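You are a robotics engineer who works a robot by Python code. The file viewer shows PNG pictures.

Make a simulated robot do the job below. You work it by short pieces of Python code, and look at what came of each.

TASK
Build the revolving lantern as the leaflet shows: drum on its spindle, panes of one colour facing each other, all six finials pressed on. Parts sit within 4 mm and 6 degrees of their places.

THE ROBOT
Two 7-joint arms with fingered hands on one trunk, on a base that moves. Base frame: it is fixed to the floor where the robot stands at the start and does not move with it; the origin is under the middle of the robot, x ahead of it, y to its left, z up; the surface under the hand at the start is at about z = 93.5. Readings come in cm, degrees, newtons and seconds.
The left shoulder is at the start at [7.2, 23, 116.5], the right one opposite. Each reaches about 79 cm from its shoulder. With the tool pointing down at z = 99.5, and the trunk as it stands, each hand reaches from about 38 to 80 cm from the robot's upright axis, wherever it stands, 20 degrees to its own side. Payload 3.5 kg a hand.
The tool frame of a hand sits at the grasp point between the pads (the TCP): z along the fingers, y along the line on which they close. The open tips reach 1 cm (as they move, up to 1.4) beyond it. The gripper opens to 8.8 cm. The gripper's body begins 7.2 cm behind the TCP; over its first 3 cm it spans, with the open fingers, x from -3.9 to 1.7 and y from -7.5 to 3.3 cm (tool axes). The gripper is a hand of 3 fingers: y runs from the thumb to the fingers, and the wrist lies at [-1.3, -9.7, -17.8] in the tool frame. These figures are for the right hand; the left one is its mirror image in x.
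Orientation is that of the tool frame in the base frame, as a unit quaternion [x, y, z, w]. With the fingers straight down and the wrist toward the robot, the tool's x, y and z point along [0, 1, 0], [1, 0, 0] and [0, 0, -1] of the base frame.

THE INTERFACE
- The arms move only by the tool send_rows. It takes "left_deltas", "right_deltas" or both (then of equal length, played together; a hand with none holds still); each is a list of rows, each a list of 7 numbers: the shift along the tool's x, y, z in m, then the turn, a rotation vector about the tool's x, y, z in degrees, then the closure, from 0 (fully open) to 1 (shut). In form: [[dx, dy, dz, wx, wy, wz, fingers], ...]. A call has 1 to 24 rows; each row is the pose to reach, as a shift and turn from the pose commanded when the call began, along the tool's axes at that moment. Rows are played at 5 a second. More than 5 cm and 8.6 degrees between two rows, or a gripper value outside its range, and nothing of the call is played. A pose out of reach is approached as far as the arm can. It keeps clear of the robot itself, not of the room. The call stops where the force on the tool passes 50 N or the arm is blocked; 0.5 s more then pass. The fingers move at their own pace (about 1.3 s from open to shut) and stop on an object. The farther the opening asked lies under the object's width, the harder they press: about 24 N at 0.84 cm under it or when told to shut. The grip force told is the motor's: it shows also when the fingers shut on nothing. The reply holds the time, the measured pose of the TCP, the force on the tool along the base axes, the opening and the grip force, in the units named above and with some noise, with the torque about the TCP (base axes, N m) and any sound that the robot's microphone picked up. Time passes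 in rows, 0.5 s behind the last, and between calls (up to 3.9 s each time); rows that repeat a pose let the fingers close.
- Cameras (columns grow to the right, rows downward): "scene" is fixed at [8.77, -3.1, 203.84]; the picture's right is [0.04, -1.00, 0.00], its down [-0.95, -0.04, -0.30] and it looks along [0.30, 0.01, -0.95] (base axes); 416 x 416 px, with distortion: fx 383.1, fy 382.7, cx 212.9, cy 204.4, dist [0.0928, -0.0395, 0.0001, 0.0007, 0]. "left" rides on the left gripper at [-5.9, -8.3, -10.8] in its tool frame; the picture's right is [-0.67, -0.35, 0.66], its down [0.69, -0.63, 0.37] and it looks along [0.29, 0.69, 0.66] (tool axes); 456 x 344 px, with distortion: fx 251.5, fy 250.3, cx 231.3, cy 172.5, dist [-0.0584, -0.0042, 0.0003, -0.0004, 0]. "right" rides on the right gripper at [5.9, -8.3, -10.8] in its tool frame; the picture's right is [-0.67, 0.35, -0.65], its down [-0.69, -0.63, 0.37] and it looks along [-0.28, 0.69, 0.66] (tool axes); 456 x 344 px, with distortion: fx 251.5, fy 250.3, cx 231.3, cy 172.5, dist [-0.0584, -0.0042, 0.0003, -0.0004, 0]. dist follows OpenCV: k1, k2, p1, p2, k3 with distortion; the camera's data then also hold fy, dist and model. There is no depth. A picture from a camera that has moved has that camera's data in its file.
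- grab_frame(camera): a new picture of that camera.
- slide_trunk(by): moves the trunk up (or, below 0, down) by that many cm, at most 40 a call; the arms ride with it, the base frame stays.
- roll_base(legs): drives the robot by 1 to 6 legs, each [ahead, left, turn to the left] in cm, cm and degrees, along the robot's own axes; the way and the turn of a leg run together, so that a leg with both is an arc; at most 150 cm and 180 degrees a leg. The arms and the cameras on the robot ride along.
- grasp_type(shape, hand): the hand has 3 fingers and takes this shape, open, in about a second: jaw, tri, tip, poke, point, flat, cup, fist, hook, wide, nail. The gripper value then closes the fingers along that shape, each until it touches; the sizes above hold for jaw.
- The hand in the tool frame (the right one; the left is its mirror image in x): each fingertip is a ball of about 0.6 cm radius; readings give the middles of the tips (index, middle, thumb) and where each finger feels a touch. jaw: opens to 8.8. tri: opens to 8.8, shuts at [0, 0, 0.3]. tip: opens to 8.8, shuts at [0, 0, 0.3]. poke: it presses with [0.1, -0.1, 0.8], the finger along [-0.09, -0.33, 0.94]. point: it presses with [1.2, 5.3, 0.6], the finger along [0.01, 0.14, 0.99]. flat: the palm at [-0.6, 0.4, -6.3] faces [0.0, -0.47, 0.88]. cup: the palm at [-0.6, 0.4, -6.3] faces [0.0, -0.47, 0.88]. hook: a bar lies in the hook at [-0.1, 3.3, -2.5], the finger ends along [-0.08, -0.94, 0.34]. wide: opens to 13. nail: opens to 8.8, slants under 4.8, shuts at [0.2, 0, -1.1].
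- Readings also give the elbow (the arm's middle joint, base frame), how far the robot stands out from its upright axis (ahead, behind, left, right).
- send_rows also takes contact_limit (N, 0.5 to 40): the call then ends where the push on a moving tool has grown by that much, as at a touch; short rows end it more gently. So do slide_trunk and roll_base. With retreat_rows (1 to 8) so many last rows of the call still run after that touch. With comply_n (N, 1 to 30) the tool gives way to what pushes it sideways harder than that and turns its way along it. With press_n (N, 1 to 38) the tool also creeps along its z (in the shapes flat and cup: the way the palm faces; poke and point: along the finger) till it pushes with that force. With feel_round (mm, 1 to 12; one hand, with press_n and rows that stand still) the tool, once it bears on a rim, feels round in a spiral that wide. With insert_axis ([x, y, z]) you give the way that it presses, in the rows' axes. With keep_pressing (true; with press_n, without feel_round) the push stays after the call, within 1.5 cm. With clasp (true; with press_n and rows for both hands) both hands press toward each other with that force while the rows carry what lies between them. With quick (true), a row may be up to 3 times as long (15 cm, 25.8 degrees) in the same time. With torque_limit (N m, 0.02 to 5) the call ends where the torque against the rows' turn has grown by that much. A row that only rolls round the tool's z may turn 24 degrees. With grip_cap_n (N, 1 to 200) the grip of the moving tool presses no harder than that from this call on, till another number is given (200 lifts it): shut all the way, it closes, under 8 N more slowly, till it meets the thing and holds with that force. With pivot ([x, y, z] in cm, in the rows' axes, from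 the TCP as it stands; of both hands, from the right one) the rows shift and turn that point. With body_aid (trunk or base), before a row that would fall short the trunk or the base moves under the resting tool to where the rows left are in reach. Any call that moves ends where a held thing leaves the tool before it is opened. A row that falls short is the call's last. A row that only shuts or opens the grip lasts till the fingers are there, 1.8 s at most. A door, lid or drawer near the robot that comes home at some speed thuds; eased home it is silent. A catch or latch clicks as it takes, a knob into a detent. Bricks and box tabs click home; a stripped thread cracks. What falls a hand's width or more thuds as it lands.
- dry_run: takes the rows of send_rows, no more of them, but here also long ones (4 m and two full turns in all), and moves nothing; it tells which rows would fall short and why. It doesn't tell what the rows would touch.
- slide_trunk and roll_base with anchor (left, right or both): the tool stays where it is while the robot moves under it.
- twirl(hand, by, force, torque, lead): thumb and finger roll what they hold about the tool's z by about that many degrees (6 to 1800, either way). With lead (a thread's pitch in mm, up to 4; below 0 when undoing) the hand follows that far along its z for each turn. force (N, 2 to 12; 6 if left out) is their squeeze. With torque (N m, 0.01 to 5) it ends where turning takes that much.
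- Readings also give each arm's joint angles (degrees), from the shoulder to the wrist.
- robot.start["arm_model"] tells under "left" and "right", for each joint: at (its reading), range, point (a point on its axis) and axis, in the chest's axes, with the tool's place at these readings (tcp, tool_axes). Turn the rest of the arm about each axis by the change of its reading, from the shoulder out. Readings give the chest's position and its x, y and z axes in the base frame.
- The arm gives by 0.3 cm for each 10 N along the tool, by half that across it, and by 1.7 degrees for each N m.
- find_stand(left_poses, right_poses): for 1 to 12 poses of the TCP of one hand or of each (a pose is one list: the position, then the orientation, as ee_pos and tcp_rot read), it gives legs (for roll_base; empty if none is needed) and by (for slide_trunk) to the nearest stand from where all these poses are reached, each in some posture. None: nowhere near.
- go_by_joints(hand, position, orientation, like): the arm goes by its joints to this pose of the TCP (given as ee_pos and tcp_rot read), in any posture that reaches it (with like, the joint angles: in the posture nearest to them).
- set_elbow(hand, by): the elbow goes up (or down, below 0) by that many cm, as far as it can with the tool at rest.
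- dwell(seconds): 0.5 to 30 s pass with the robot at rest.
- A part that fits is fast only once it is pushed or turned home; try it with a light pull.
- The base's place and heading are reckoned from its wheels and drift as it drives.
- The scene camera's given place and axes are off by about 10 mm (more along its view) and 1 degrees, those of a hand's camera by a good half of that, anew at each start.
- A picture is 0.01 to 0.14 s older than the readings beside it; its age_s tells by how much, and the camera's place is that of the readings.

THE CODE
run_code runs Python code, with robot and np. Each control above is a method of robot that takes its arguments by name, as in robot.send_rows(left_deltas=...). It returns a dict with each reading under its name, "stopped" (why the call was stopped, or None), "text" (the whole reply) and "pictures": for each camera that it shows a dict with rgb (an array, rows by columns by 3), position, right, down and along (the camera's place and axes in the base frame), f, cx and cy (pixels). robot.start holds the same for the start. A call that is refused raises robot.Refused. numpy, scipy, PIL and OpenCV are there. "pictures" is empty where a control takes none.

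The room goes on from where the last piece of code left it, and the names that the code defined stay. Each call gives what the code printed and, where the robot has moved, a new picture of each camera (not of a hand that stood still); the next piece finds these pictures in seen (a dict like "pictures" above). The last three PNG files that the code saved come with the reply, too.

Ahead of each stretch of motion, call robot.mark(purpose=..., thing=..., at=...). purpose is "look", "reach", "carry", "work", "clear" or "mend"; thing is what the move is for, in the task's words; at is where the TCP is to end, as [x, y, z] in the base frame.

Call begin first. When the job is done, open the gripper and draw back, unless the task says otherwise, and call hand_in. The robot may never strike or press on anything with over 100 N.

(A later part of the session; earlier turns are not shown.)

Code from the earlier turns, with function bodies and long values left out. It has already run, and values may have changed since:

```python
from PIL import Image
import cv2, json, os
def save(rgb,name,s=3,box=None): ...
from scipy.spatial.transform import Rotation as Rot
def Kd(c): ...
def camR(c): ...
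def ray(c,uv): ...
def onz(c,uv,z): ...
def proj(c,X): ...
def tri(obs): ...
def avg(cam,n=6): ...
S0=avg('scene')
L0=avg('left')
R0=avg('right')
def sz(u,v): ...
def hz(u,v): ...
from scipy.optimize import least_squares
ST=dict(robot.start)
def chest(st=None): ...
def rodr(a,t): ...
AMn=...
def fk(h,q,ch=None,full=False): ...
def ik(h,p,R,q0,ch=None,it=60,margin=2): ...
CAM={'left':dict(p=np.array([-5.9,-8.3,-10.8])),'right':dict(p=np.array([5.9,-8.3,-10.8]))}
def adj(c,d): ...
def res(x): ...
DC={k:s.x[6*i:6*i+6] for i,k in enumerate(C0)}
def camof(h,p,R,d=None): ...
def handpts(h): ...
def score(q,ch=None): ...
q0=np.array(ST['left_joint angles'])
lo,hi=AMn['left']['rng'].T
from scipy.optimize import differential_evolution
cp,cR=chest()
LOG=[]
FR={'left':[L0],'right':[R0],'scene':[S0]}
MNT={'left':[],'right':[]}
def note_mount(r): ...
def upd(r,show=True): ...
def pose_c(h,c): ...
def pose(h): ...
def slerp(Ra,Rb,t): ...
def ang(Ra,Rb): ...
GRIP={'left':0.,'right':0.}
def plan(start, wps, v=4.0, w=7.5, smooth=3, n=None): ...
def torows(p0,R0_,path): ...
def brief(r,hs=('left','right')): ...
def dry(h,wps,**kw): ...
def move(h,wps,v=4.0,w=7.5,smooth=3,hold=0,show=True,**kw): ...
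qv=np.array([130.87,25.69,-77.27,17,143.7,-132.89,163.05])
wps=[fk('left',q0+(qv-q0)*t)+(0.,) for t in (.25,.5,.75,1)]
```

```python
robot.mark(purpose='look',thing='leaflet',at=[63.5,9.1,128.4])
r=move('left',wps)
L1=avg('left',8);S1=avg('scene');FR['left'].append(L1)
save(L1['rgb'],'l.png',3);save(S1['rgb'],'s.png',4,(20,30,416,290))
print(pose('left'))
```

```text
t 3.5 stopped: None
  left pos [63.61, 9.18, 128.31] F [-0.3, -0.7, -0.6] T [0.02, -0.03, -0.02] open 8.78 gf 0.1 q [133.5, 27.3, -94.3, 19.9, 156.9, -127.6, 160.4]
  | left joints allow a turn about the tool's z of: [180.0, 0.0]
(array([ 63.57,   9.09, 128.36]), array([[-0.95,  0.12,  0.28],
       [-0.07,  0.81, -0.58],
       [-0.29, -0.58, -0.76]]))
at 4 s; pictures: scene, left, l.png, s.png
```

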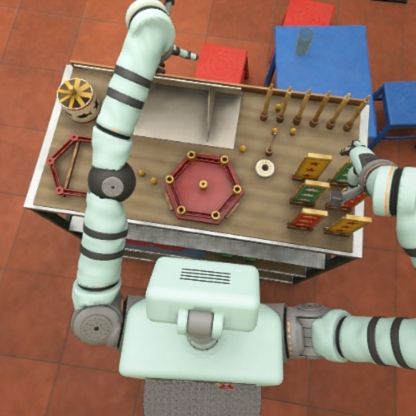

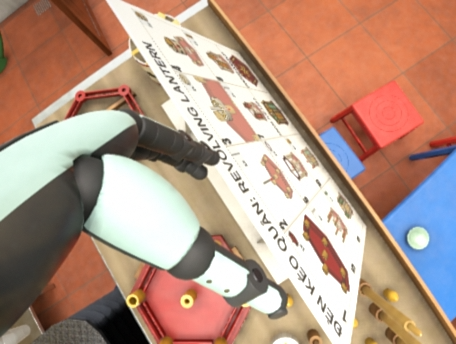

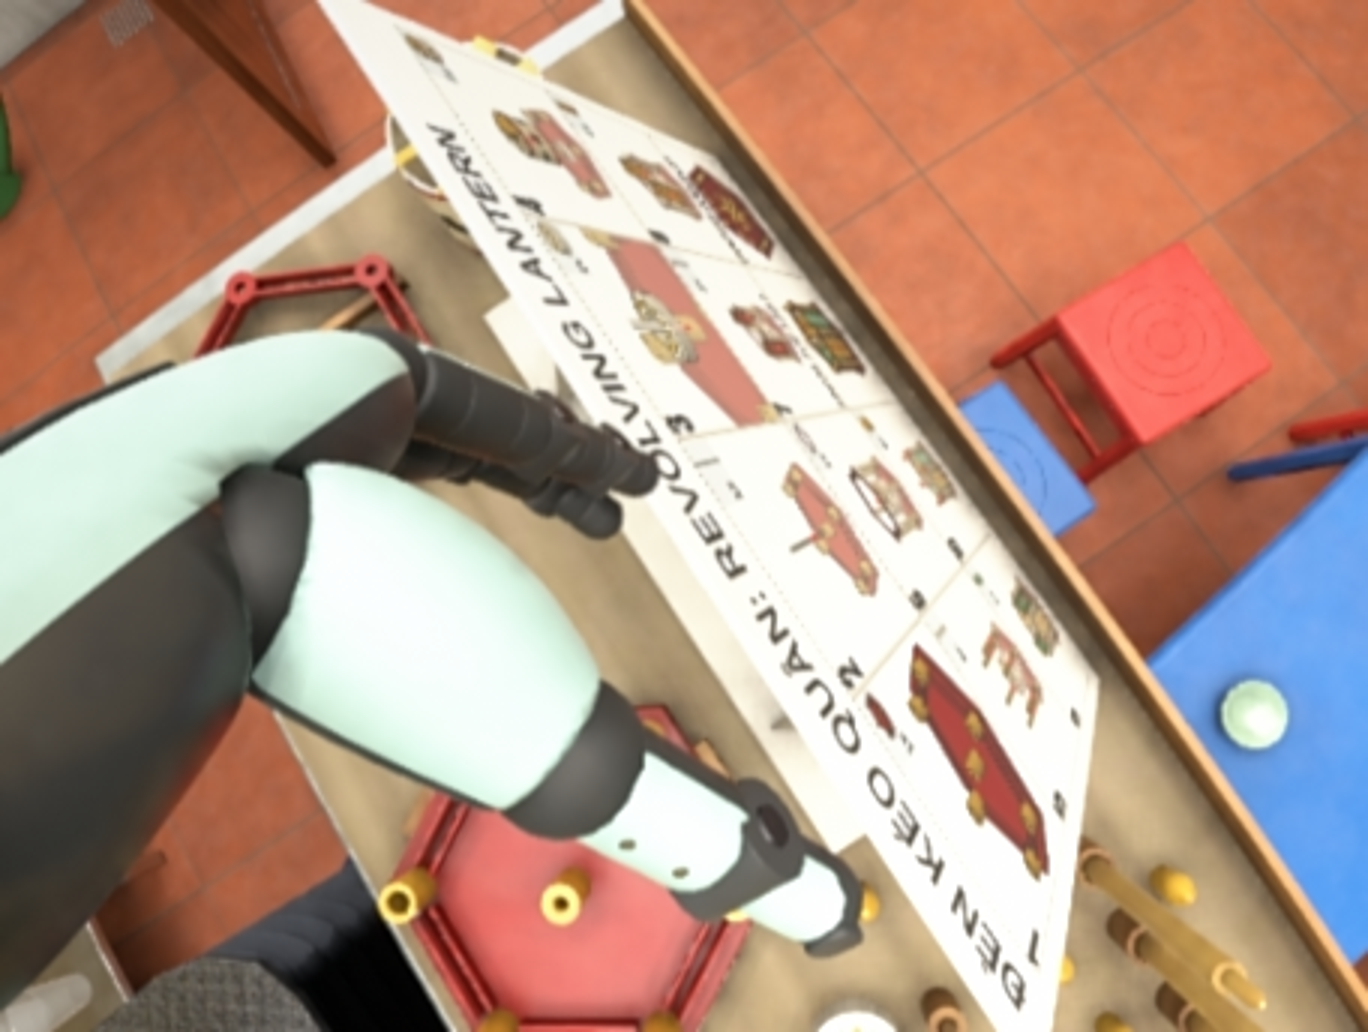

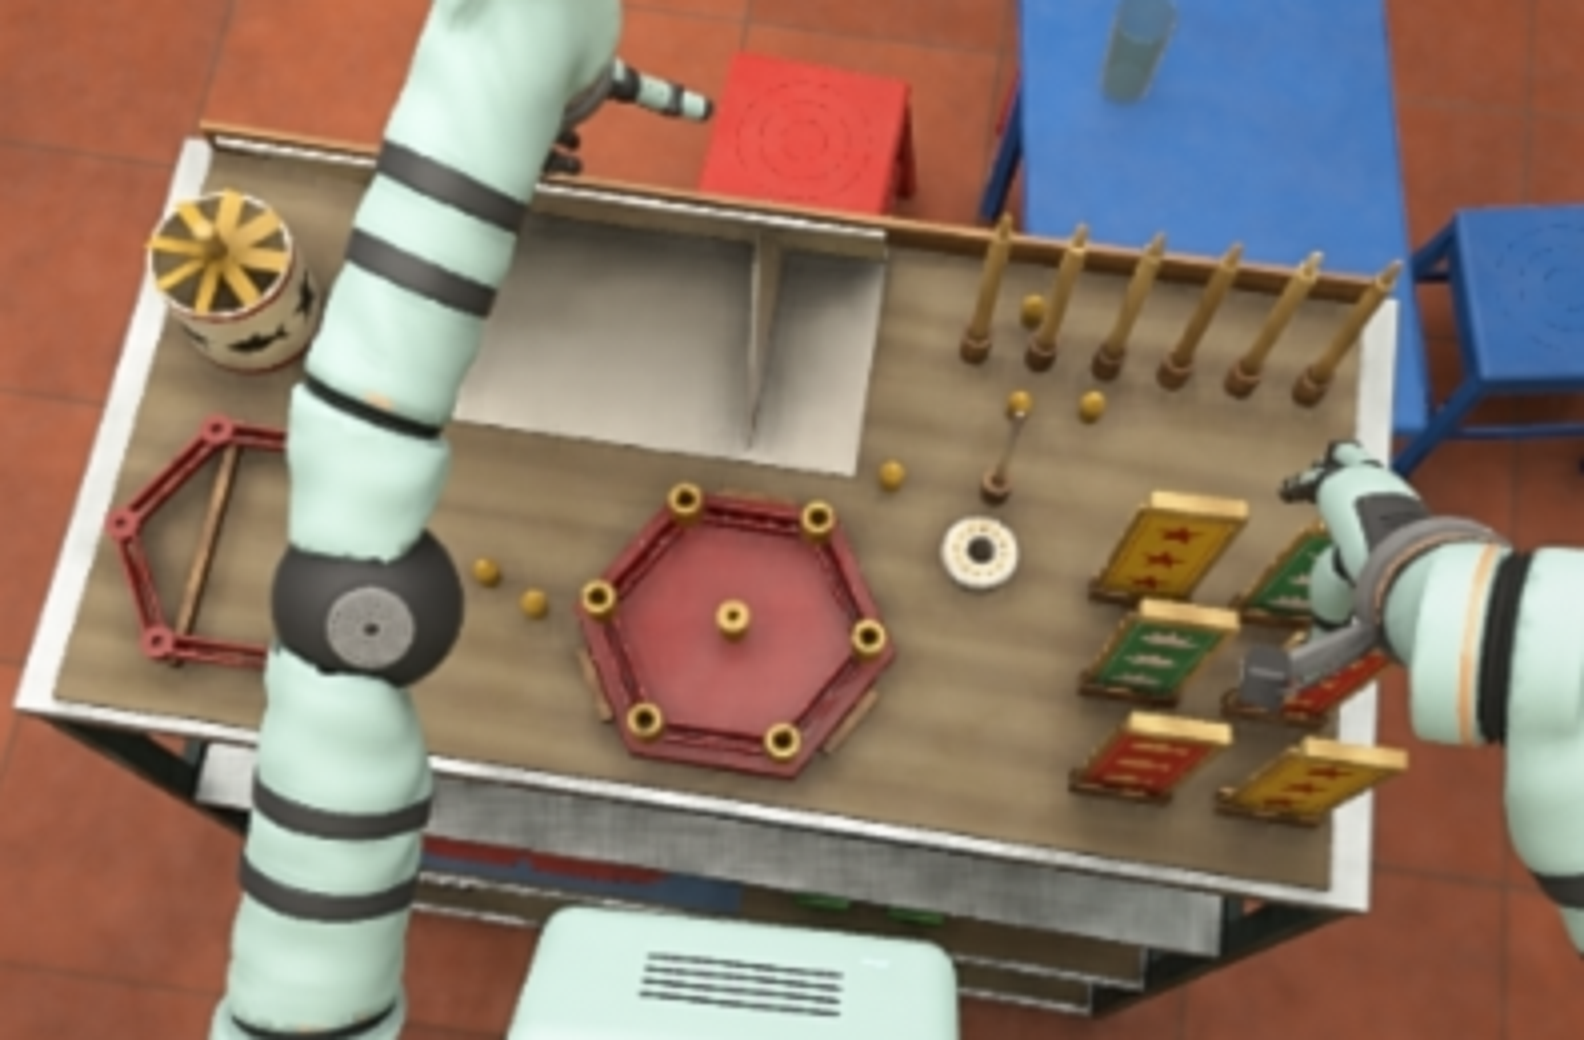

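```python
L1=avg('left',20)
K,d=Kd(L1)
cor=np.array([hz(1040,1100),hz(300,-25),hz(720,160),hz(1098,682)])
un=cv2.undistortPoints(cor.reshape(-1,1,2),K,d).reshape(-1,2)
Wd,Hd=1500,1060
Hm=cv2.getPerspectiveTransform(np.float32([[0,0],[Wd,0],[Wd,Hd],[0,Hd]]),np.float32(un))
xx,yy=np.meshgrid(np.arange(-30,Wd+30),np.arange(-20,Hd+40))
pp=cv2.perspectiveTransform(np.float32(np.c_[xx.ravel(),yy.ravel()]).reshape(-1,1,2),Hm).reshape(-1,2)
uv=cv2.projectPoints(np.c_[pp,np.ones(len(pp))].astype(float),np.zeros(3),np.zeros(3),K,d)[0].reshape(xx.shape+(2,)).astype(np.float32)
im=cv2.remap(L1['rgb'],uv[...,0],uv[...,1],cv2.INTER_LANCZOS4)
Image.fromarray(im).save('leaf.png')
save(L1['rgb'],'l.png',7,(190,30,380,260))
```

```text
at 4 s; pictures: leaf.png, l.png
```

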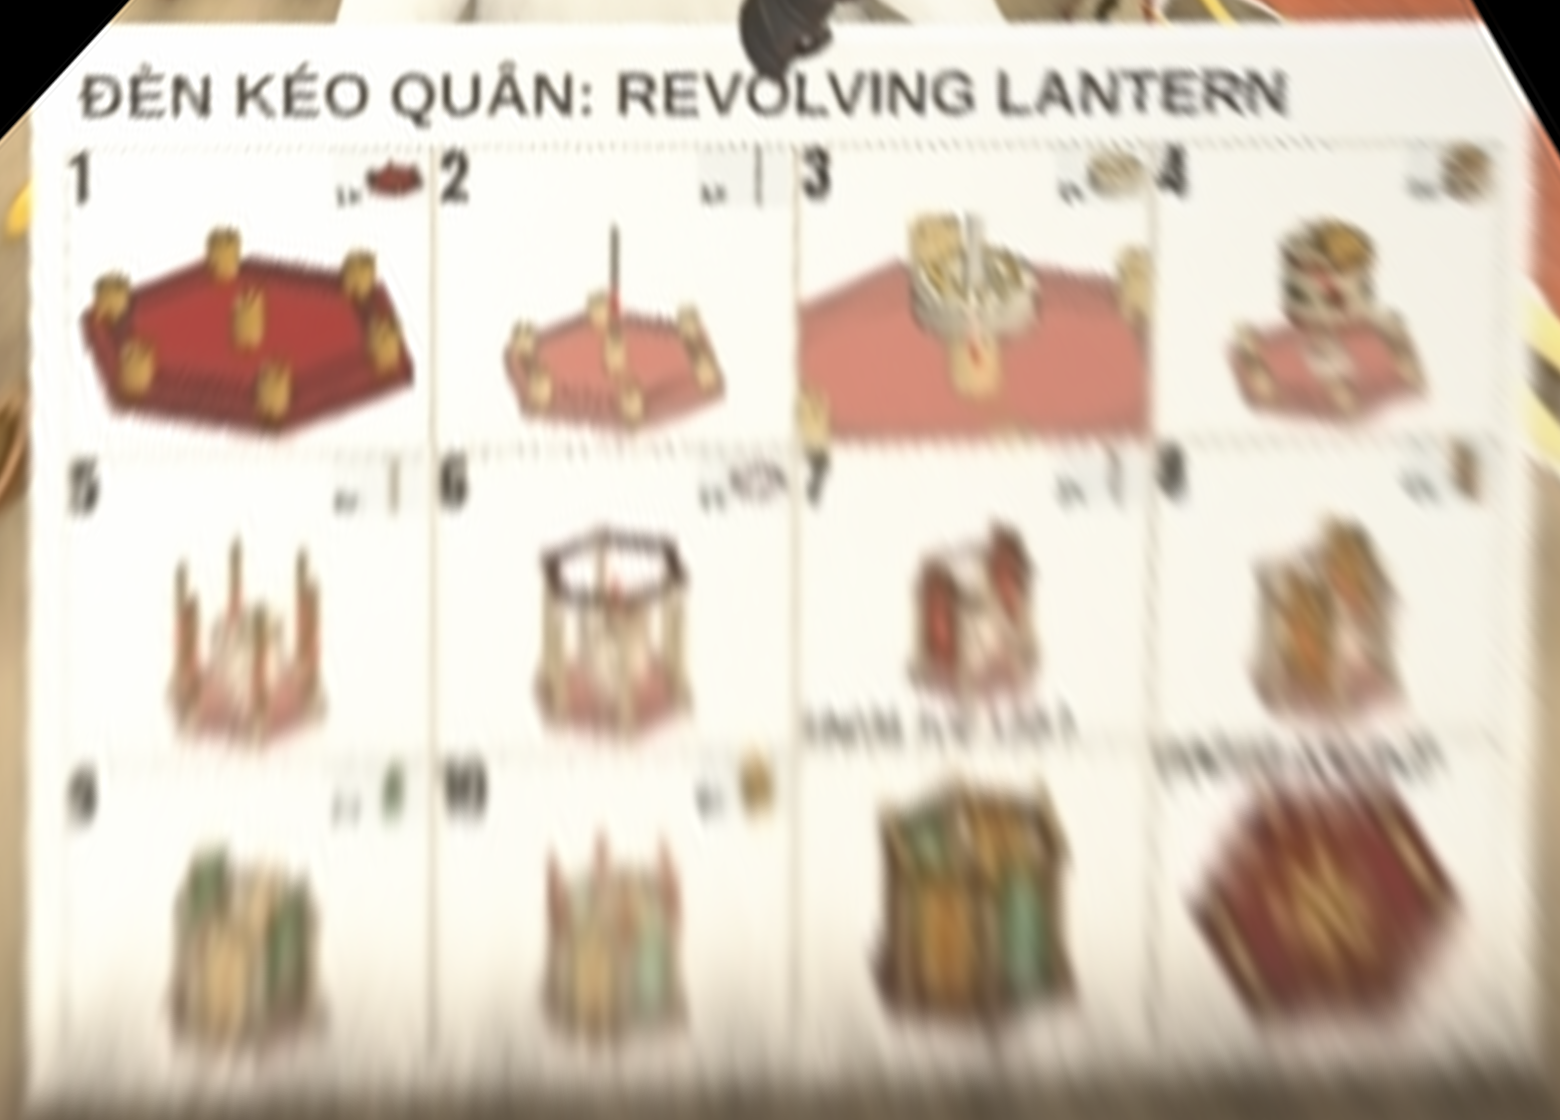

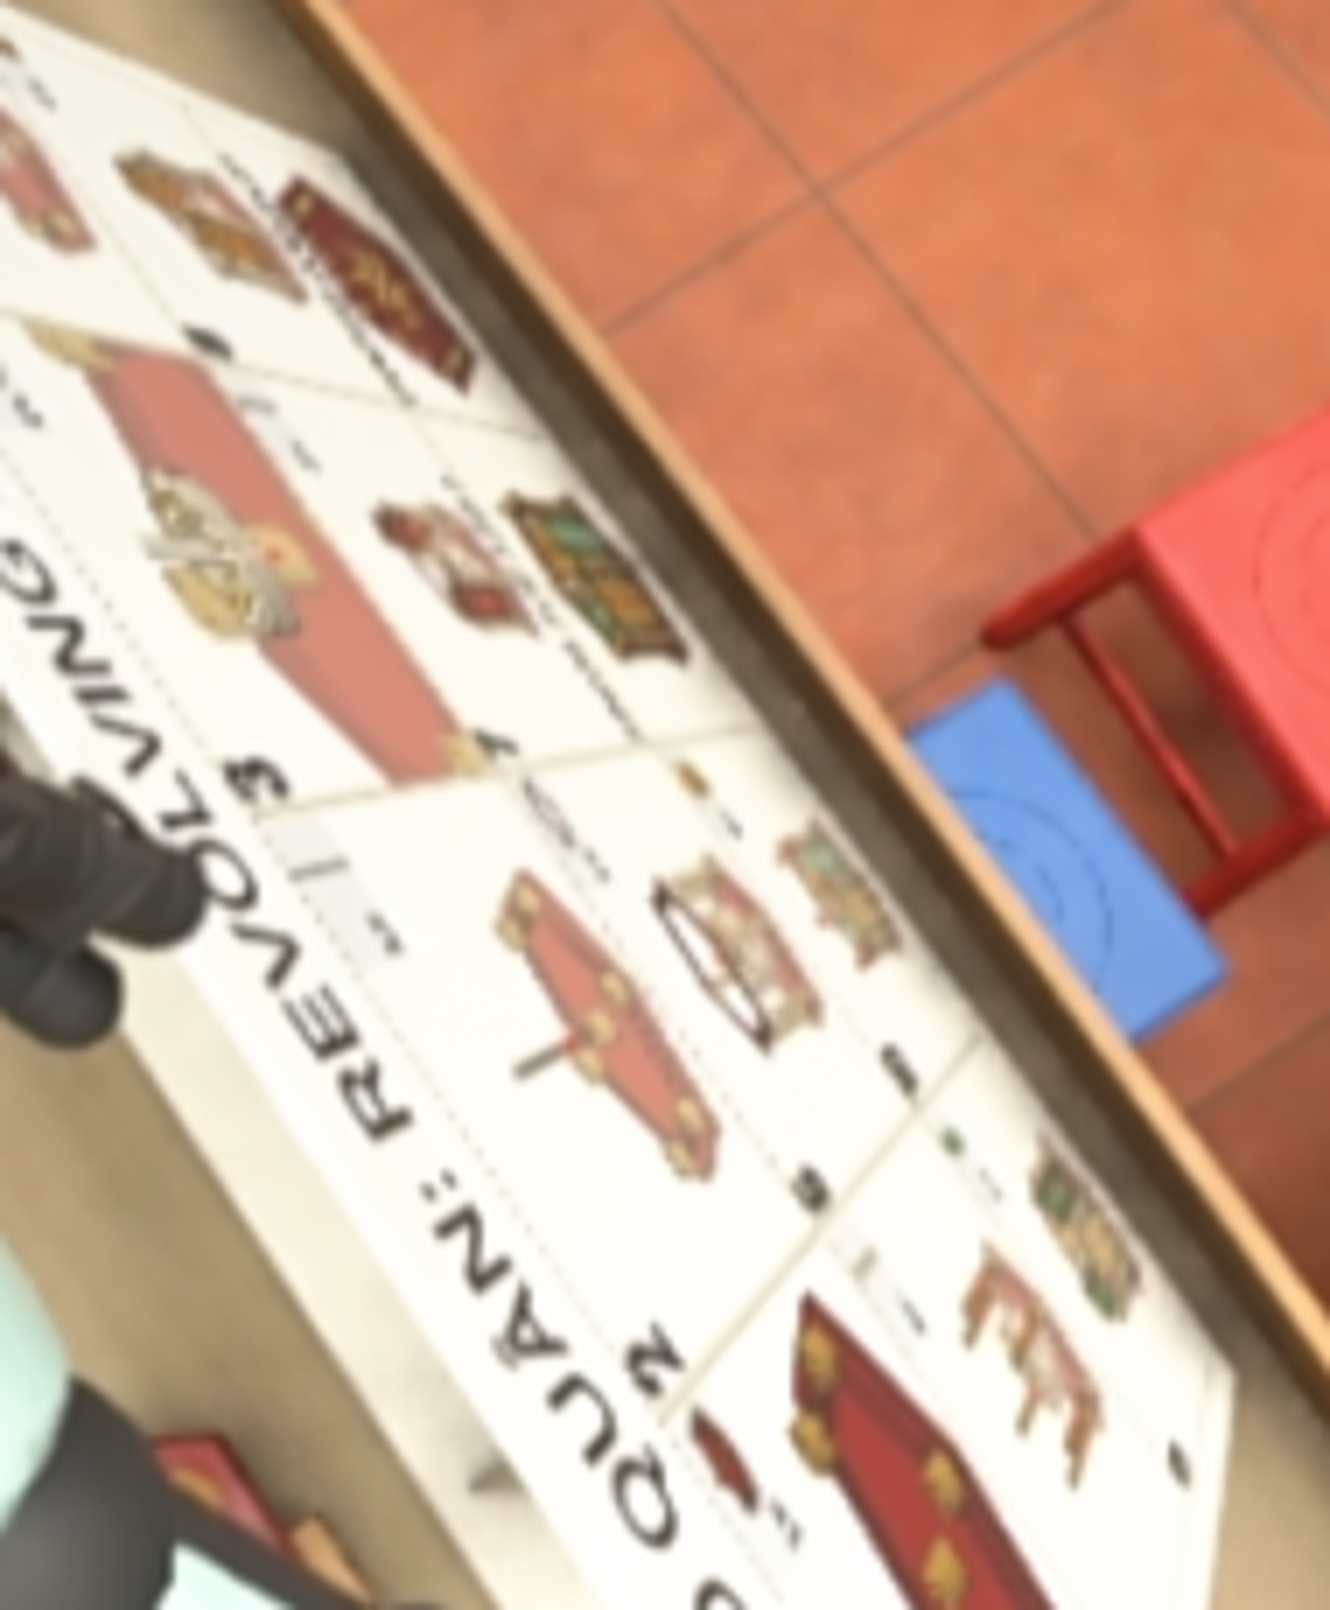

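```python
def Rd(yaw,pitch=0,roll=0):
    # fingers down, tool y heading = yaw; pitch>0 tips the fingers toward tool y
    R=np.array([[0,1,0],[1,0,0],[0,0,-1.]]).T
    return Rot.from_euler('z',yaw,degrees=True).as_matrix()@R@Rot.from_euler('x',-pitch,degrees=True).as_matrix()@Rot.from_euler('y',roll,degrees=True).as_matrix()
def margin(h,q):
    lo,hi=AMn[h]['rng'].T;return np.minimum(q-lo,hi-q).min()
def sols(h,p,R,n=10,seed=0,ch=None):
    rg=np.random.default_rng(seed);lo,hi=AMn[h]['rng'].T;out=[]
    for i in range(n):
        q,e=ik(h,np.array(p,float),R,rg.uniform(lo+20,hi-20) if i else ST[h+'_joint angles'],ch,it=40)
        if e<0.1: out.append((round(margin(h,q)),q,i))
    return out
import time;t0=time.time()
for h,pl in (('right',[(58,-16.4,105),(45,3,108),(45,3,118),(67.5,-40.5,109),(70,-14.5,109),(37,9,112),(54,7,112),(33,-26,110),(33,-38,110),(45,3,130)]),('left',[(68,43,110),(45,3,115),(45,3,126),(48,42,97),(47,21,96)])):
    for p in pl:
        row=[]
        for yaw in range(-120,150,30):
            q,e=ik(h,np.array(p,float),Rd(yaw),ST[h+'_joint angles'] if h=='right' else q0)
            row.append('%4d:%s'%(yaw,('%2d'%margin(h,q)) if e<0.1 else '--'))
        print(h,p,' '.join(row))
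print(time.time()-t0, ST['right_joint angles'],ST['chest position'])
```

```text
right (58, -16.4, 105) -120:--  -90:--  -60:--  -30:--    0:--   30:--   60:--   90:--  120:--
right (45, 3, 108) -120:--  -90:--  -60:--  -30:--    0:--   30:--   60:--   90:--  120:--
right (45, 3, 118) -120:--  -90:--  -60:--  -30:--    0:--   30:--   60:--   90:--  120:--
right (67.5, -40.5, 109) -120:--  -90:--  -60:--  -30:--    0:--   30:--   60:--   90:--  120:--
right (70, -14.5, 109) -120:--  -90:--  -60:--  -30:--    0:--   30:--   60:--   90:--  120:--
right (37, 9, 112) -120:--  -90:--  -60:--  -30:--    0:--   30:--   60:--   90:--  120:--
right (54, 7, 112) -120:--  -90:--  -60:--  -30:--    0:--   30:--   60:--   90:--  120:--
right (33, -26, 110) -120: 2  -90: 2  -60: 2  -30:--    0:--   30:--   60:--   90: 2  120: 2
right (33, -38, 110) -120: 4  -90: 4  -60: 3  -30:--    0: 2   30:--   60:--   90:--  120: 2
right (45, 3, 130) -120:--  -90:--  -60:--  -30:--    0:--   30:--   60:--   90:--  120:--
left (68, 43, 110) -120:--  -90:--  -60:--  -30:--    0:45   30:51   60:39   90:--  120:--
left (45, 3, 115) -120: 2  -90:21  -60:36  -30:30    0:31   30:25   60: 6   90:--  120:--
left (45, 3, 126) -120:--  -90: 8  -60:24  -30:33    0:29   30:15   60:--   90:--  120:--
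left (48, 42, 97) -120:--  -90: 2  -60: 7  -30:34    0:28   30:24   60:27   90: 4  120:--
left (47, 21, 96) -120: 8  -90:23  -60:28  -30:17    0:12   30:15   60: 2   90:--  120:--
7.66940712928772 [24.1, 137.2, 25.7, 103.9, -80.3, 93.7, -172.4] [1.9, -0.1, 113.73]
at 4 s; pictures: none, as the robot has not moved
```

```python
def ikc(h,p,R,q0,ch=None,it=25):
    # ik, then centre the joints in the null space
    q,e=ik(h,np.array(p,float),R,q0,ch)
    if e>0.1: return q,e
    lo,hi=AMn[h]['rng'].T
    for k in range(it):
        pp,RR,pts,axs=fk(h,q,ch,True);J=np.r_[np.cross(axs,pp-pts).T,20*axs.T]
        n=np.linalg.svd(J)[2][-1]
        g=(1/(q-lo+3)**3-1/(hi-q+3)**3);s=np.sign(g@n)*(5 if k<it-8 else 2)
        q2,e2=ik(h,np.array(p,float),R,q+s*n,ch,it=8)
        if e2<0.1:q,e=q2,e2
    return q,e
for p,yaw in (((58,-16.4,112),0),((58,-16.4,112),30),((45,3,110),30)):
    print(p,yaw)
    for m,q,i in sols('right',p,Rd(yaw),12):
        q,e=ikc('right',p,Rd(yaw),q);print('  ',round(margin('right',q)),q.round(),fk('right',q,full=True)[2][3].round())
pr,Rr=pose('right')
print(robot.dry_run(right_deltas=torows(pr,Rr,plan((pr,Rr,0),[(np.array([57,-17,118]),Rd(20),0.5)])))['text'])
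```

```text
(58, -16.4, 112) 0
   47 [110.  64. -77.  97. 106. -90.  86.] [ 31. -40. 126.]
   31 [ 123.   65.  -97.   97. -115.   77. -141.] [ 29. -39. 130.]
   6 [150. -17. 138.  96. -72. -69. -27.] [ 24.  -2. 130.]
   31 [ 123.   65.  -95.   97. -116.   78. -141.] [ 29. -39. 130.]
   31 [ 123.   65.  -96.   97. -116.   78. -141.] [ 29. -39. 130.]
   31 [ 123.   65.  -97.   97. -115.   77. -141.] [ 29. -39. 130.]
   47 [111.  64. -78.  97. 106. -90.  86.] [ 31. -40. 126.]
(58, -16.4, 112) 30
   52 [ 94.  64. -56.  92. 112. -87.  47.] [ 31. -42. 120.]
   11 [143. -12. 131.  92. -51. -94. -49.] [ 28.  -5. 129.]
   13 [  79.   49.  -26.   91. -149.  114.  159.] [ 34. -38. 112.]
   12 [  79.   49.  -27.   91. -148.  114.  160.] [ 34. -39. 113.]
   46 [112.  69. -84.  93. 118. -69.  40.] [ 29. -42. 127.]
(45, 3, 110) 30
   32 [134.  48. -98. 112. 106. -62.  84.] [ 30. -30. 135.]
   32 [ 125.   49.  -87.  112. -115.   72. -133.] [ 32. -31. 131.]
   32 [ 126.   49.  -88.  112. -114.   71. -132.] [ 32. -31. 132.]
   32 [ 125.   49.  -86.  112. -116.   73. -133.] [ 33. -31. 131.]
   32 [ 125.   49.  -87.  112. -115.   72. -133.] [ 32. -31. 131.]
   32 [134.  48. -98. 112. 106. -62.  84.] [ 30. -30. 135.]
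right hand would fall short: row 7, 8, 9 (row 7: joint 2, 7 at its end (1 is at the shoulder); short by 1.0 cm and 1.0 degrees; another posture of the arm reaches the last pose; with body_aid the robot looks for a place from which the rows are in reach)
right fingertips at the last pose, as now bent (base frame): [[61.3, -14.8, 118.1], [61.8, -16.1, 118.0], [52.1, -18.6, 118.2]]
at 4 s; pictures: scene
```

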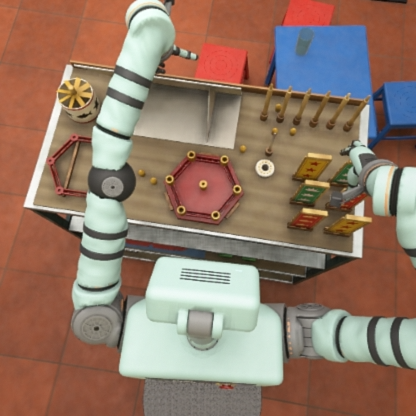

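```python
QA=np.array([110,64,-77,97,106,-90,86.]);QB=np.array([123,65,-97,97,-115,77,-141.])
for nm,Q in (('A',QA),('B',QB)):
    for p in [(52.5,-15,95),(67.5,-40.5,109),(70,-14.5,109),(72,-19,95),(37,9,112),(54,7,112),(33,-26,110),(32,-38,110),(41,10,128),(49,-4,128),(41,-4,112),(50,10,128)]:
        row={}
        for seq in ((0,30,60,90,120),(0,-30,-60,-90)):
            q=Q
            for yaw in seq:
                q2,e=ikc('right',p,Rd(yaw),q,it=10)
                row[yaw]=('%2d'%margin('right',q2)) if e<0.1 else '--'
                if e<0.1:q=q2
        print(nm,p,' '.join('%4d:%s'%(y,row[y]) for y in sorted(row)))
```

```text
A (52.5, -15, 95)  -90: 2  -60: 8  -30:26    0:27   30:31   60:41   90:37  120:18
A (67.5, -40.5, 109)  -90:--  -60:47  -30:57    0:53   30:30   60:--   90:--  120:--
A (70, -14.5, 109)  -90:--  -60:--  -30:47    0:55   30:47   60:--   90:--  120:--
A (72, -19, 95)  -90:--  -60:--  -30:47    0:53   30:42   60:--   90:--  120:--
A (37, 9, 112)  -90:--  -60:--  -30:15    0:31   30:29   60:31   90:39  120:22
A (54, 7, 112)  -90:--  -60:10  -30:33    0:50   30:54   60:52   90:38  120:23
A (33, -26, 110)  -90:--  -60:--  -30:--    0:--   30:--   60: 7   90:--  120:--
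A (32, -38, 110)  -90: 4  -60: 2  -30:--    0: 2   30:10   60: 7   90:--  120:--
A (41, 10, 128)  -90:--  -60:--  -30: 5    0:26   30:36   60:34   90:24  120: 5
A (49, -4, 128)  -90:--  -60:--  -30:18    0:32   30:35   60:27   90:11  120:--
A (41, -4, 112)  -90:--  -60: 7  -30:20    0:19   30:18   60:24   90:27  120: 7
A (50, 10, 128)  -90:--  -60:--  -30:23    0:36   30:44   60:42   90:32  120:--
B (52.5, -15, 95)  -90:35  -60:34  -30:28    0:25   30:30   60:--   90: 4  120: 8
B (67.5, -40.5, 109)  -90:--  -60:38  -30:22    0:--   30:--   60:--   90:--  120:--
B (70, -14.5, 109)  -90:--  -60:--  -30:37    0:15   30:--   60:--   90:--  120:--
B (72, -19, 95)  -90:--  -60:--  -30:42    0:21   30:--   60:--   90:--  120:--
B (37, 9, 112)  -90:21  -60:24  -30:28    0:33   30:29   60:19   90:--  120:--
B (54, 7, 112)  -90:--  -60:26  -30:35    0:39   30:22   60:--   90:--  120:22
B (33, -26, 110)  -90: 8  -60:--  -30:--    0:--   30:--   60:--   90:--  120:--
B (32, -38, 110)  -90:11  -60: 2  -30:--    0: 2   30:--   60:--   90: 5  120: 7
B (41, 10, 128)  -90:--  -60: 7  -30:17    0:24   30:17   60:--   90:--  120:--
B (49, -4, 128)  -90:--  -60:16  -30:24    0:24   30:--   60:--   90:--  120:--
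B (41, -4, 112)  -90:26  -60:29  -30:28    0:19   30:18   60:--   90:--  120:11
B (50, 10, 128)  -90:--  -60:--  -30:21    0:22   30: 3   60:--   90:--  120:--
at 4 s; pictures: none, as the robot has not moved
```

```python
qs=np.array(ST['right_joint angles'])
pe=np.array([54,-19,126.]);Re=Rd(15)
qe,e=ikc('right',pe,Re,QA);print(qe,e)
for t in np.linspace(0,1,13):
    q=qs+(qe-qs)*t;p,R,pts,_=fk('right',q,full=True);H=p+handpts('right')@R.T
    print(round(t,2),p,'minz',H[:,2].min().round(1),'elb',pts[3],'wr',pts[5])
ql=np.array(ST['left_joint angles'])
pl=np.array([44,22,121.]);Rl=Rd(-55)
qle,e=ikc('left',pl,Rl,q0);print(qle,e)
for t in np.linspace(0,1,9):
    q=ql+(qle-ql)*t;p,R,pts,_=fk('left',q,full=True);H=p+handpts('left')@R.T
    print(round(t,2),p,'minz',H[:,2].min().round(1),'maxx',H[:,0].max().round(1),'elb',pts[3],camof('left',p,R)['along'])
```

```text
[ 111.88   66.47  -55.28   86.76  126.33 -111.8    69.83] 0.014470512031213854
0.0 [ 37.28 -27.62 129.97] minz 129.7 elb [  5.72 -43.63 136.27] wr [ 27.6  -28.95 147.75]
0.08 [ 38.57 -24.37 134.08] minz 133.7 elb [  5.27 -46.1  133.91] wr [ 27.01 -33.62 147.95]
0.17 [ 39.25 -22.9  140.9 ] minz 139.9 elb [  5.57 -48.23 131.41] wr [ 27.01 -37.72 147.4 ]
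0.25 [ 39.71 -24.84 148.71] minz 146.3 elb [  6.62 -49.92 128.95] wr [ 27.72 -41.03 146.32]
0.33 [ 40.92 -30.24 154.99] minz 144.9 elb [  8.36 -51.13 126.69] wr [ 29.15 -43.37 144.95]
0.42 [ 43.84 -37.3  157.67] minz 143.5 elb [ 10.67 -51.79 124.8 ] wr [ 31.22 -44.6  143.56]
0.5 [ 48.61 -43.21 156.12] minz 142.4 elb [ 13.43 -51.87 123.4 ] wr [ 33.77 -44.62 142.37]
0.58 [ 54.28 -45.6  151.16] minz 139.2 elb [ 16.46 -51.37 122.59] wr [ 36.55 -43.43 141.55]
0.67 [ 59.14 -43.62 144.48] minz 135.5 elb [ 19.57 -50.27 122.43] wr [ 39.28 -41.05 141.2 ]
0.75 [ 61.67 -38.15 137.78] minz 134.1 elb [ 22.58 -48.61 122.91] wr [ 41.7  -37.61 141.33]
0.83 [ 61.25 -31.08 132.21] minz 129.7 elb [ 25.31 -46.42 124.02] wr [ 43.57 -33.27 141.9 ]
0.92 [ 58.32 -24.31 128.27] minz 126.8 elb [ 27.57 -43.78 125.69] wr [ 44.69 -28.24 142.76]
1.0 [ 54.   -19.01 126.  ] minz 125.7 elb [ 29.24 -40.74 127.8 ] wr [ 44.96 -22.75 143.77]
[  84.98   78.27  -28.08  104.73  146.54 -108.99   36.07] 0.014688176754304751
0.0 [ 63.36   9.14 128.68] minz 125.3 maxx 65.0 elb [ 32.4   19.3  132.99] [-0.    0.15 -0.99]
0.12 [ 62.4    8.91 124.55] minz 121.0 maxx 65.2 elb [ 33.73  23.23 131.32] [-0.03  0.13 -0.99]
0.25 [ 60.53   9.23 122.09] minz 118.4 maxx 64.5 elb [ 34.43  27.24 129.46] [-0.01  0.09 -1.  ]
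0.38 [ 58.17  10.3  120.94] minz 117.2 maxx 63.7 elb [ 34.44  31.23 127.52] [ 0.07  0.02 -1.  ]
0.5 [ 55.56  12.11 120.64] minz 117.3 maxx 62.1 elb [ 33.75  35.12 125.62] [ 0.18 -0.08 -0.98]
0.62 [ 52.8   14.49 120.74] minz 118.0 maxx 59.5 elb [ 32.39  38.8  123.89] [ 0.3  -0.18 -0.94]
0.75 [ 49.93  17.14 120.94] minz 119.1 maxx 56.1 elb [ 30.39  42.19 122.46] [ 0.43 -0.27 -0.86]
0.88 [ 46.98  19.74 121.06] minz 120.1 maxx 51.9 elb [ 27.85  45.19 121.41] [ 0.55 -0.35 -0.76]
1.0 [ 44.    22.01 121.  ] minz 120.7 maxx 47.6 elb [ 24.88  47.71 120.84] [ 0.63 -0.4  -0.66]
at 4 s; pictures: none, as the robot has not moved
```

```python
p0,Rc=pose('left')
wps=[(np.array([56,12,130.]),slerp(Rc,Rl,0.4),0.),(pl,Rl,0.)]
for p,R,g in plan((p0,Rc,0),wps):
    H=p+handpts('left')@R.T
    assert H[:,2].min()>124 or H[:,0].max()<58,(p,H[:,2].min())
d=dry('left',wps)
if 'every row' in d['text']:
    robot.mark(purpose='clear',thing='leaflet',at=list(pl))
    move('left',wps)
    L2=avg('left',8);FR['left'].append(L2)
    robot.mark(purpose='reach',thing='spindle',at=list(pe))
    r=upd(robot.go_by_joints(hand='right',position=list(pe),orientation=list(Rot.from_matrix(Re).as_quat()),like=list(qe)));brief(r)
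    R1=avg('right',8);FR['right'].append(R1)
    save(L2['rgb'],'l.png',3);save(R1['rgb'],'r.png',3)
```

```text
22 every row is in reach
left fingertips at the last pose, as now bent (base frame): [[46.3, 17.9, 121.0], [47.5, 18.6, 120.9], [41.1, 26.3, 121.1]]
t 9.1 stopped: None
  left pos [43.94, 22.13, 121.19] F [-0.7, 0.1, 0.1] T [0.0, -0.01, -0.03] open 8.78 gf 0.1 q [93.6, 84.6, -40.8, 104.8, 148.8, -100.4, 28.9]
  | left joints allow a turn about the tool's z of: [20.0, -130.0]
t 14.1 stopped: None
  left pos [43.92, 22.28, 121.17] F [0.4, 1.5, 0.3] T [0.06, -0.03, 0.02] open 8.78 gf 0.1 q [92.5, 84.9, -40.7, 105.6, 148.3, -99.4, 28.5]
  right pos [54.0, -18.94, 126.09] F [0.3, 0.9, -0.2] T [0.0, 0.02, -0.02] open 8.76 gf 0.0 q [111.8, 66.9, -55.3, 87.5, 126.5, -111.4, 70.0]
at 14 s; pictures: scene, right, left, l.png, r.png
```

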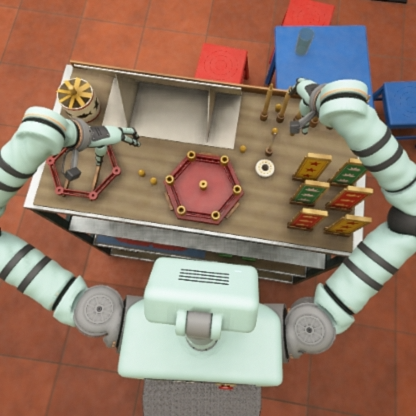

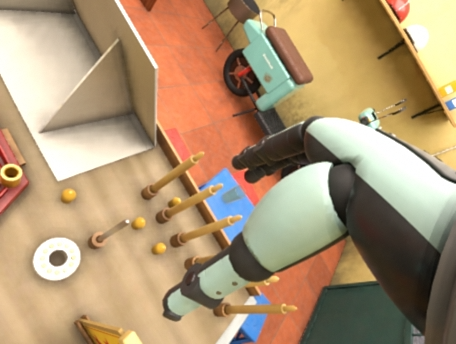

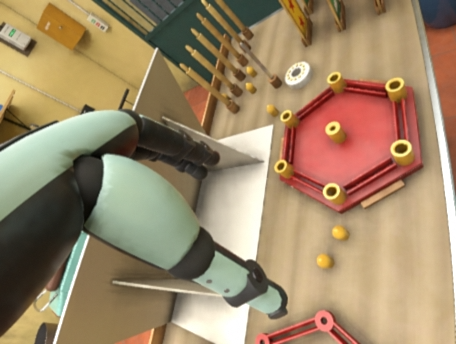

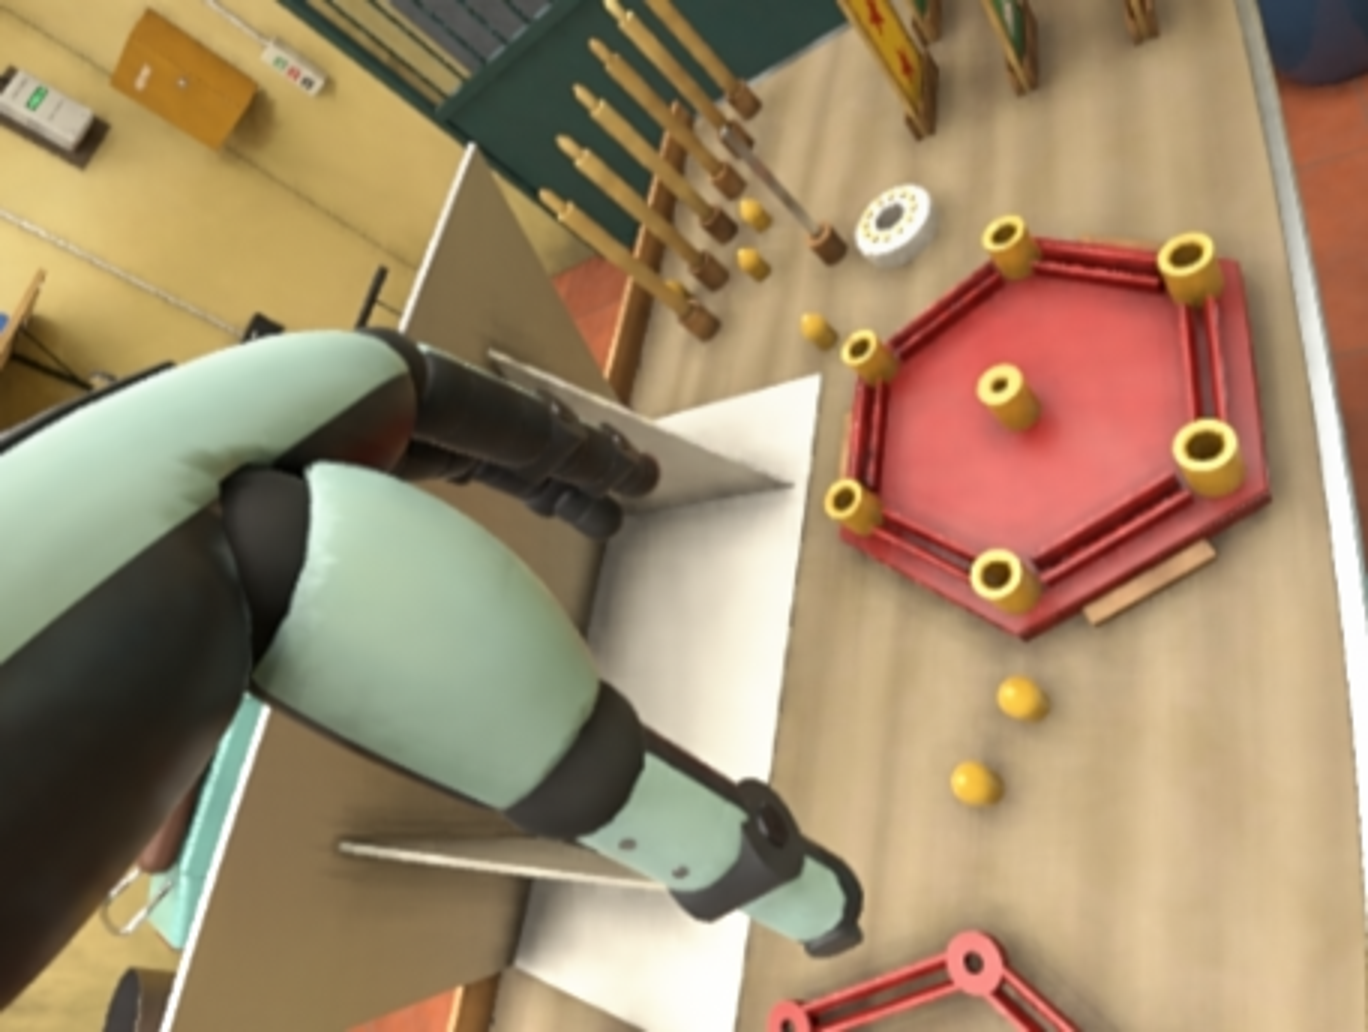

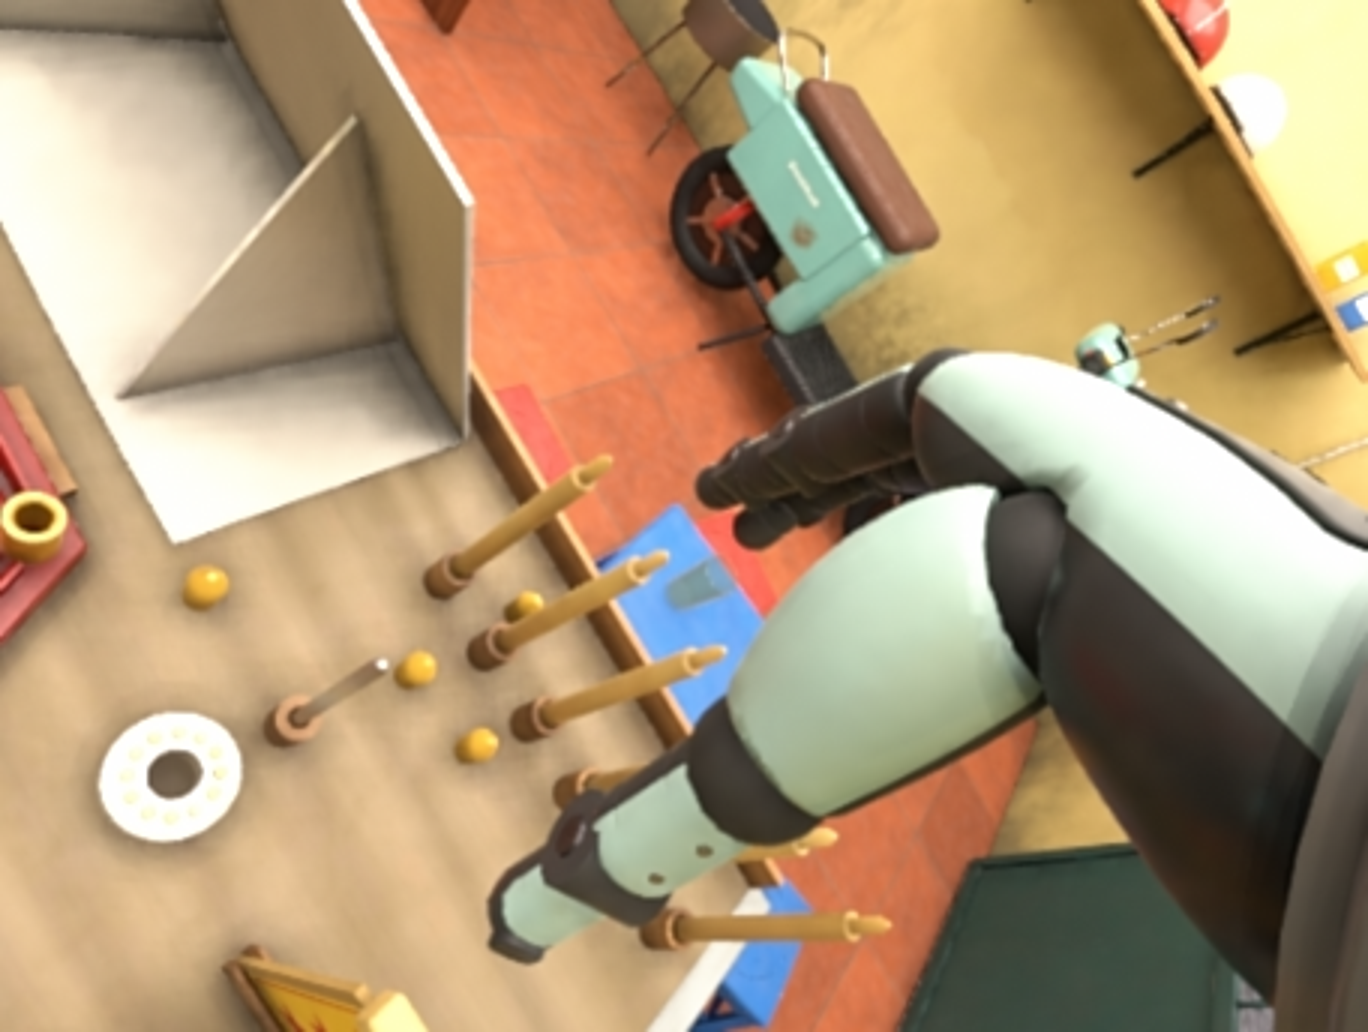

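```python
from scipy.ndimage import map_coordinates, gaussian_filter
from scipy.optimize import minimize
V={'S':('scene',S1),'L0':('left',L0),'L1':('left',L1),'L2':('left',L2),'R0':('right',R0),'R1':('right',R1)}
OB={
 'snr':dict(S=sz(855,475),L0=hz(1000,490),R0=hz(195,316),L2=hz(820,375),R1=hz(176,544)),
 'str':dict(L0=hz(713,193),L2=hz(473,145),R1=hz(473,203)),
 'led':dict(S=sz(980,550),L0=hz(1208,424),R0=hz(249,473),L2=hz(891,217),R1=hz(174,774)),
 'sp':dict(S=sz(1019,415),L0=hz(1085,233),R0=hz(400,340),R1=hz(382,665),L2=hz(724,132)),
 'p1':dict(S=sz(1006,215),L0=hz(872,121),R0=hz(532,180),L2=hz(542,191),R1=hz(611,459)),
 'p2':dict(S=sz(1083,226),L0=hz(948,45),R0=hz(588,249),L2=hz(560,139),R1=hz(667,555)),
 'p3':dict(S=sz(1162,233),R0=hz(645,316),L2=hz(576,87),R1=hz(725,651)),
 'p4':dict(S=sz(1240,243),R0=hz(697,381),L2=hz(592,40)),
 'p5':dict(S=sz(1318,253),R1=hz(836,835)),
 'p6':dict(S=sz(1397,262),R1=hz(890,926)),
 'sc':dict(S=sz(733,617),L0=hz(1009,741),L1=hz(561,903),L2=hz(1000,385)),
 's0':dict(S=sz(818,516),L0=hz(1000,556),R0=hz(94,286),L2=hz(861,350),R1=hz(34,517)),
 's1':dict(S=sz(685,499),L0=hz(860,659),L2=hz(845,499)),
 's2':dict(S=sz(598,596),L0=hz(856,837),L2=hz(997,574)),
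 's3':dict(S=sz(645,719),L0=hz(1023,966),L2=hz(1205,447),L1=hz(403,902)),
 's4':dict(S=sz(783,740),L0=hz(1225,861),L2=hz(1186,257)),
 's5':dict(S=sz(869,637),L0=hz(1192,627),L2=hz(1004,235)),
 'f0':dict(S=sz(891,474),L0=hz(1036,455),R0=hz(231,344),L2=hz(817,331),R1=hz(205,587)),
 'f1':dict(S=sz(1019,402),L0=hz(1086,289),R0=hz(409,400),L2=hz(752,264),R1=hz(416,669)),
 'f2':dict(S=sz(1092,405),L0=hz(1153,220),R0=hz(470,454),L2=hz(754,214),R1=hz(477,745)),
 'f3':dict(S=sz(1033,310),L0=hz(1011,228),L1=hz(1173,886),R1=hz(525,607)),
 'f4':dict(S=sz(534,603),L2=hz(1021,698)),
 'f5':dict(S=sz(486,571),L2=hz(975,783)),
 'r1':dict(S=sz(217,431),L0=hz(513,902),L1=hz(371,271)),
 'r2':dict(S=sz(346,448),L0=hz(590,853)),
 'r3':dict(S=sz(122,523),L1=hz(241,288)),
}
SIG={}
def BA(OB,V,extra=None,show=True):
    names=[n for n in OB if len(OB[n])>=2];cams=['scene','left','right']
    X0=np.array([tri([(adj(V[k][1],DC[V[k][0]]),uv) for k,uv in OB[n].items()])[0] for n in names])
    byv={k:[(i,OB[n][k],SIG.get((n,k),0.6)) for i,n in enumerate(names) if k in OB[n]] for k in V}
    def res(x,raw=False):
        X=x[18:].reshape(-1,3);r=[];rw={}
        for k,l in byv.items():
            if not l: continue
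            j=cams.index(V[k][0]);c=adj(V[k][1],x[6*j:6*j+6])
            e=proj(c,X[[a[0] for a in l]])-np.array([a[1] for a in l]);rw[k]=e
            r+=list((e/np.array([a[2] for a in l])[:,None]).ravel())
        if raw: return rw
        r+=list(x[:6]/1.0)+list(x[6:18]/0.6)
        if extra: r+=list(extra(dict(zip(names,X)),dict(zip(cams,x[:18].reshape(3,6)))))
        return np.array(r)
    s=least_squares(res,np.r_[np.concatenate([DC[c] for c in cams]),X0.ravel()],loss='soft_l1',f_scale=2)
    cov=np.linalg.inv(s.jac.T@s.jac);sd=np.sqrt(np.diag(cov))
    for j,c in enumerate(cams):
        DC[c]=s.x[6*j:6*j+6];print(c,DC[c],'sd',sd[6*j:6*j+6])
    PT=dict(zip(names,s.x[18:].reshape(-1,3)))
    if show:
        for i,n in enumerate(names):print(n,PT[n],sd[18+3*i:21+3*i])
    for k,e in res(s.x,True).items(): print(k,'rms',np.sqrt((e**2).mean()).round(2),'mean',e.mean(0),[(names[a[0]],x.round(1)) for a,x in zip(byv[k],e) if np.abs(x).max()>1.2])
    return PT
PT=BA(OB,V)
```

```text
scene [ 0.22  0.66  0.13 -1.34 -0.83 -0.74] sd [0.6  0.71 0.55 0.36 0.29 0.26]
left [ 0.58  0.15  0.72 -0.45  0.11  0.4 ] sd [0.18 0.17 0.24 0.19 0.18 0.24]
right [0.17 0.28 0.24 0.14 0.39 0.33] sd [0.18 0.15 0.21 0.23 0.21 0.2 ]
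snr [58.58 -5.6  94.61] [0.13 0.12 0.21]
str [ 62.62  -6.02 120.61] [0.13 0.12 0.17]
led [ 52.11 -15.26  96.27] [0.15 0.14 0.2 ]
sp [ 57.68 -16.45 107.55] [0.15 0.13 0.17]
p1 [ 69.66 -14.64 112.44] [0.19 0.14 0.17]
p2 [ 69.19 -19.76 112.36] [0.21 0.16 0.18]
p3 [ 68.73 -24.92 112.42] [0.23 0.18 0.19]
p4 [ 68.15 -30.01 112.43] [0.25 0.21 0.2 ]
p5 [ 67.59 -35.05 112.56] [0.41 0.36 0.48]
p6 [ 66.88 -40.05 112.77] [0.35 0.37 0.43]
sc [45.07  2.76 98.72] [0.11 0.12 0.21]
s0 [53.16 -2.99 98.55] [0.11 0.11 0.18]
s1 [53.94  6.88 98.73] [0.12 0.1  0.22]
s2 [45.94 12.61 98.71] [0.11 0.11 0.22]
s3 [36.96  8.47 98.3 ] [0.14 0.14 0.2 ]
s4 [35.96 -1.38 98.54] [0.15 0.15 0.2 ]
s5 [44.04 -7.12 98.61] [0.14 0.14 0.21]
f0 [58.12 -8.47 95.71] [0.13 0.13 0.2 ]
f1 [ 64.47 -17.98  95.75] [0.19 0.17 0.23]
f2 [ 64.62 -23.54  95.81] [0.21 0.2  0.24]
f3 [ 73.05 -19.    95.4 ] [0.2  0.2  0.23]
f4 [46.13 17.74 96.12] [0.2  0.14 0.53]
f5 [48.35 21.51 96.36] [0.27 0.12 0.63]
r1 [58.71 43.08 96.35] [0.17 0.25 0.3 ]
r2 [57.21 32.95 97.07] [0.29 0.35 0.49]
r3 [50.66 48.9  96.28] [0.2  0.32 0.37]
S rms 0.23 mean [ 0. -0.] []
L0 rms 0.32 mean [-0.08 -0.18] [('s3', array([-0.1, -1.3]))]
L1 rms 0.49 mean [-0.19  0.43] []
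L2 rms 0.28 mean [0.14 0.09] []
R0 rms 0.24 mean [0.03 0.06] []
R1 rms 0.16 mean [-0.   -0.05] []
at 14 s; pictures: none, as the robot has not moved
```

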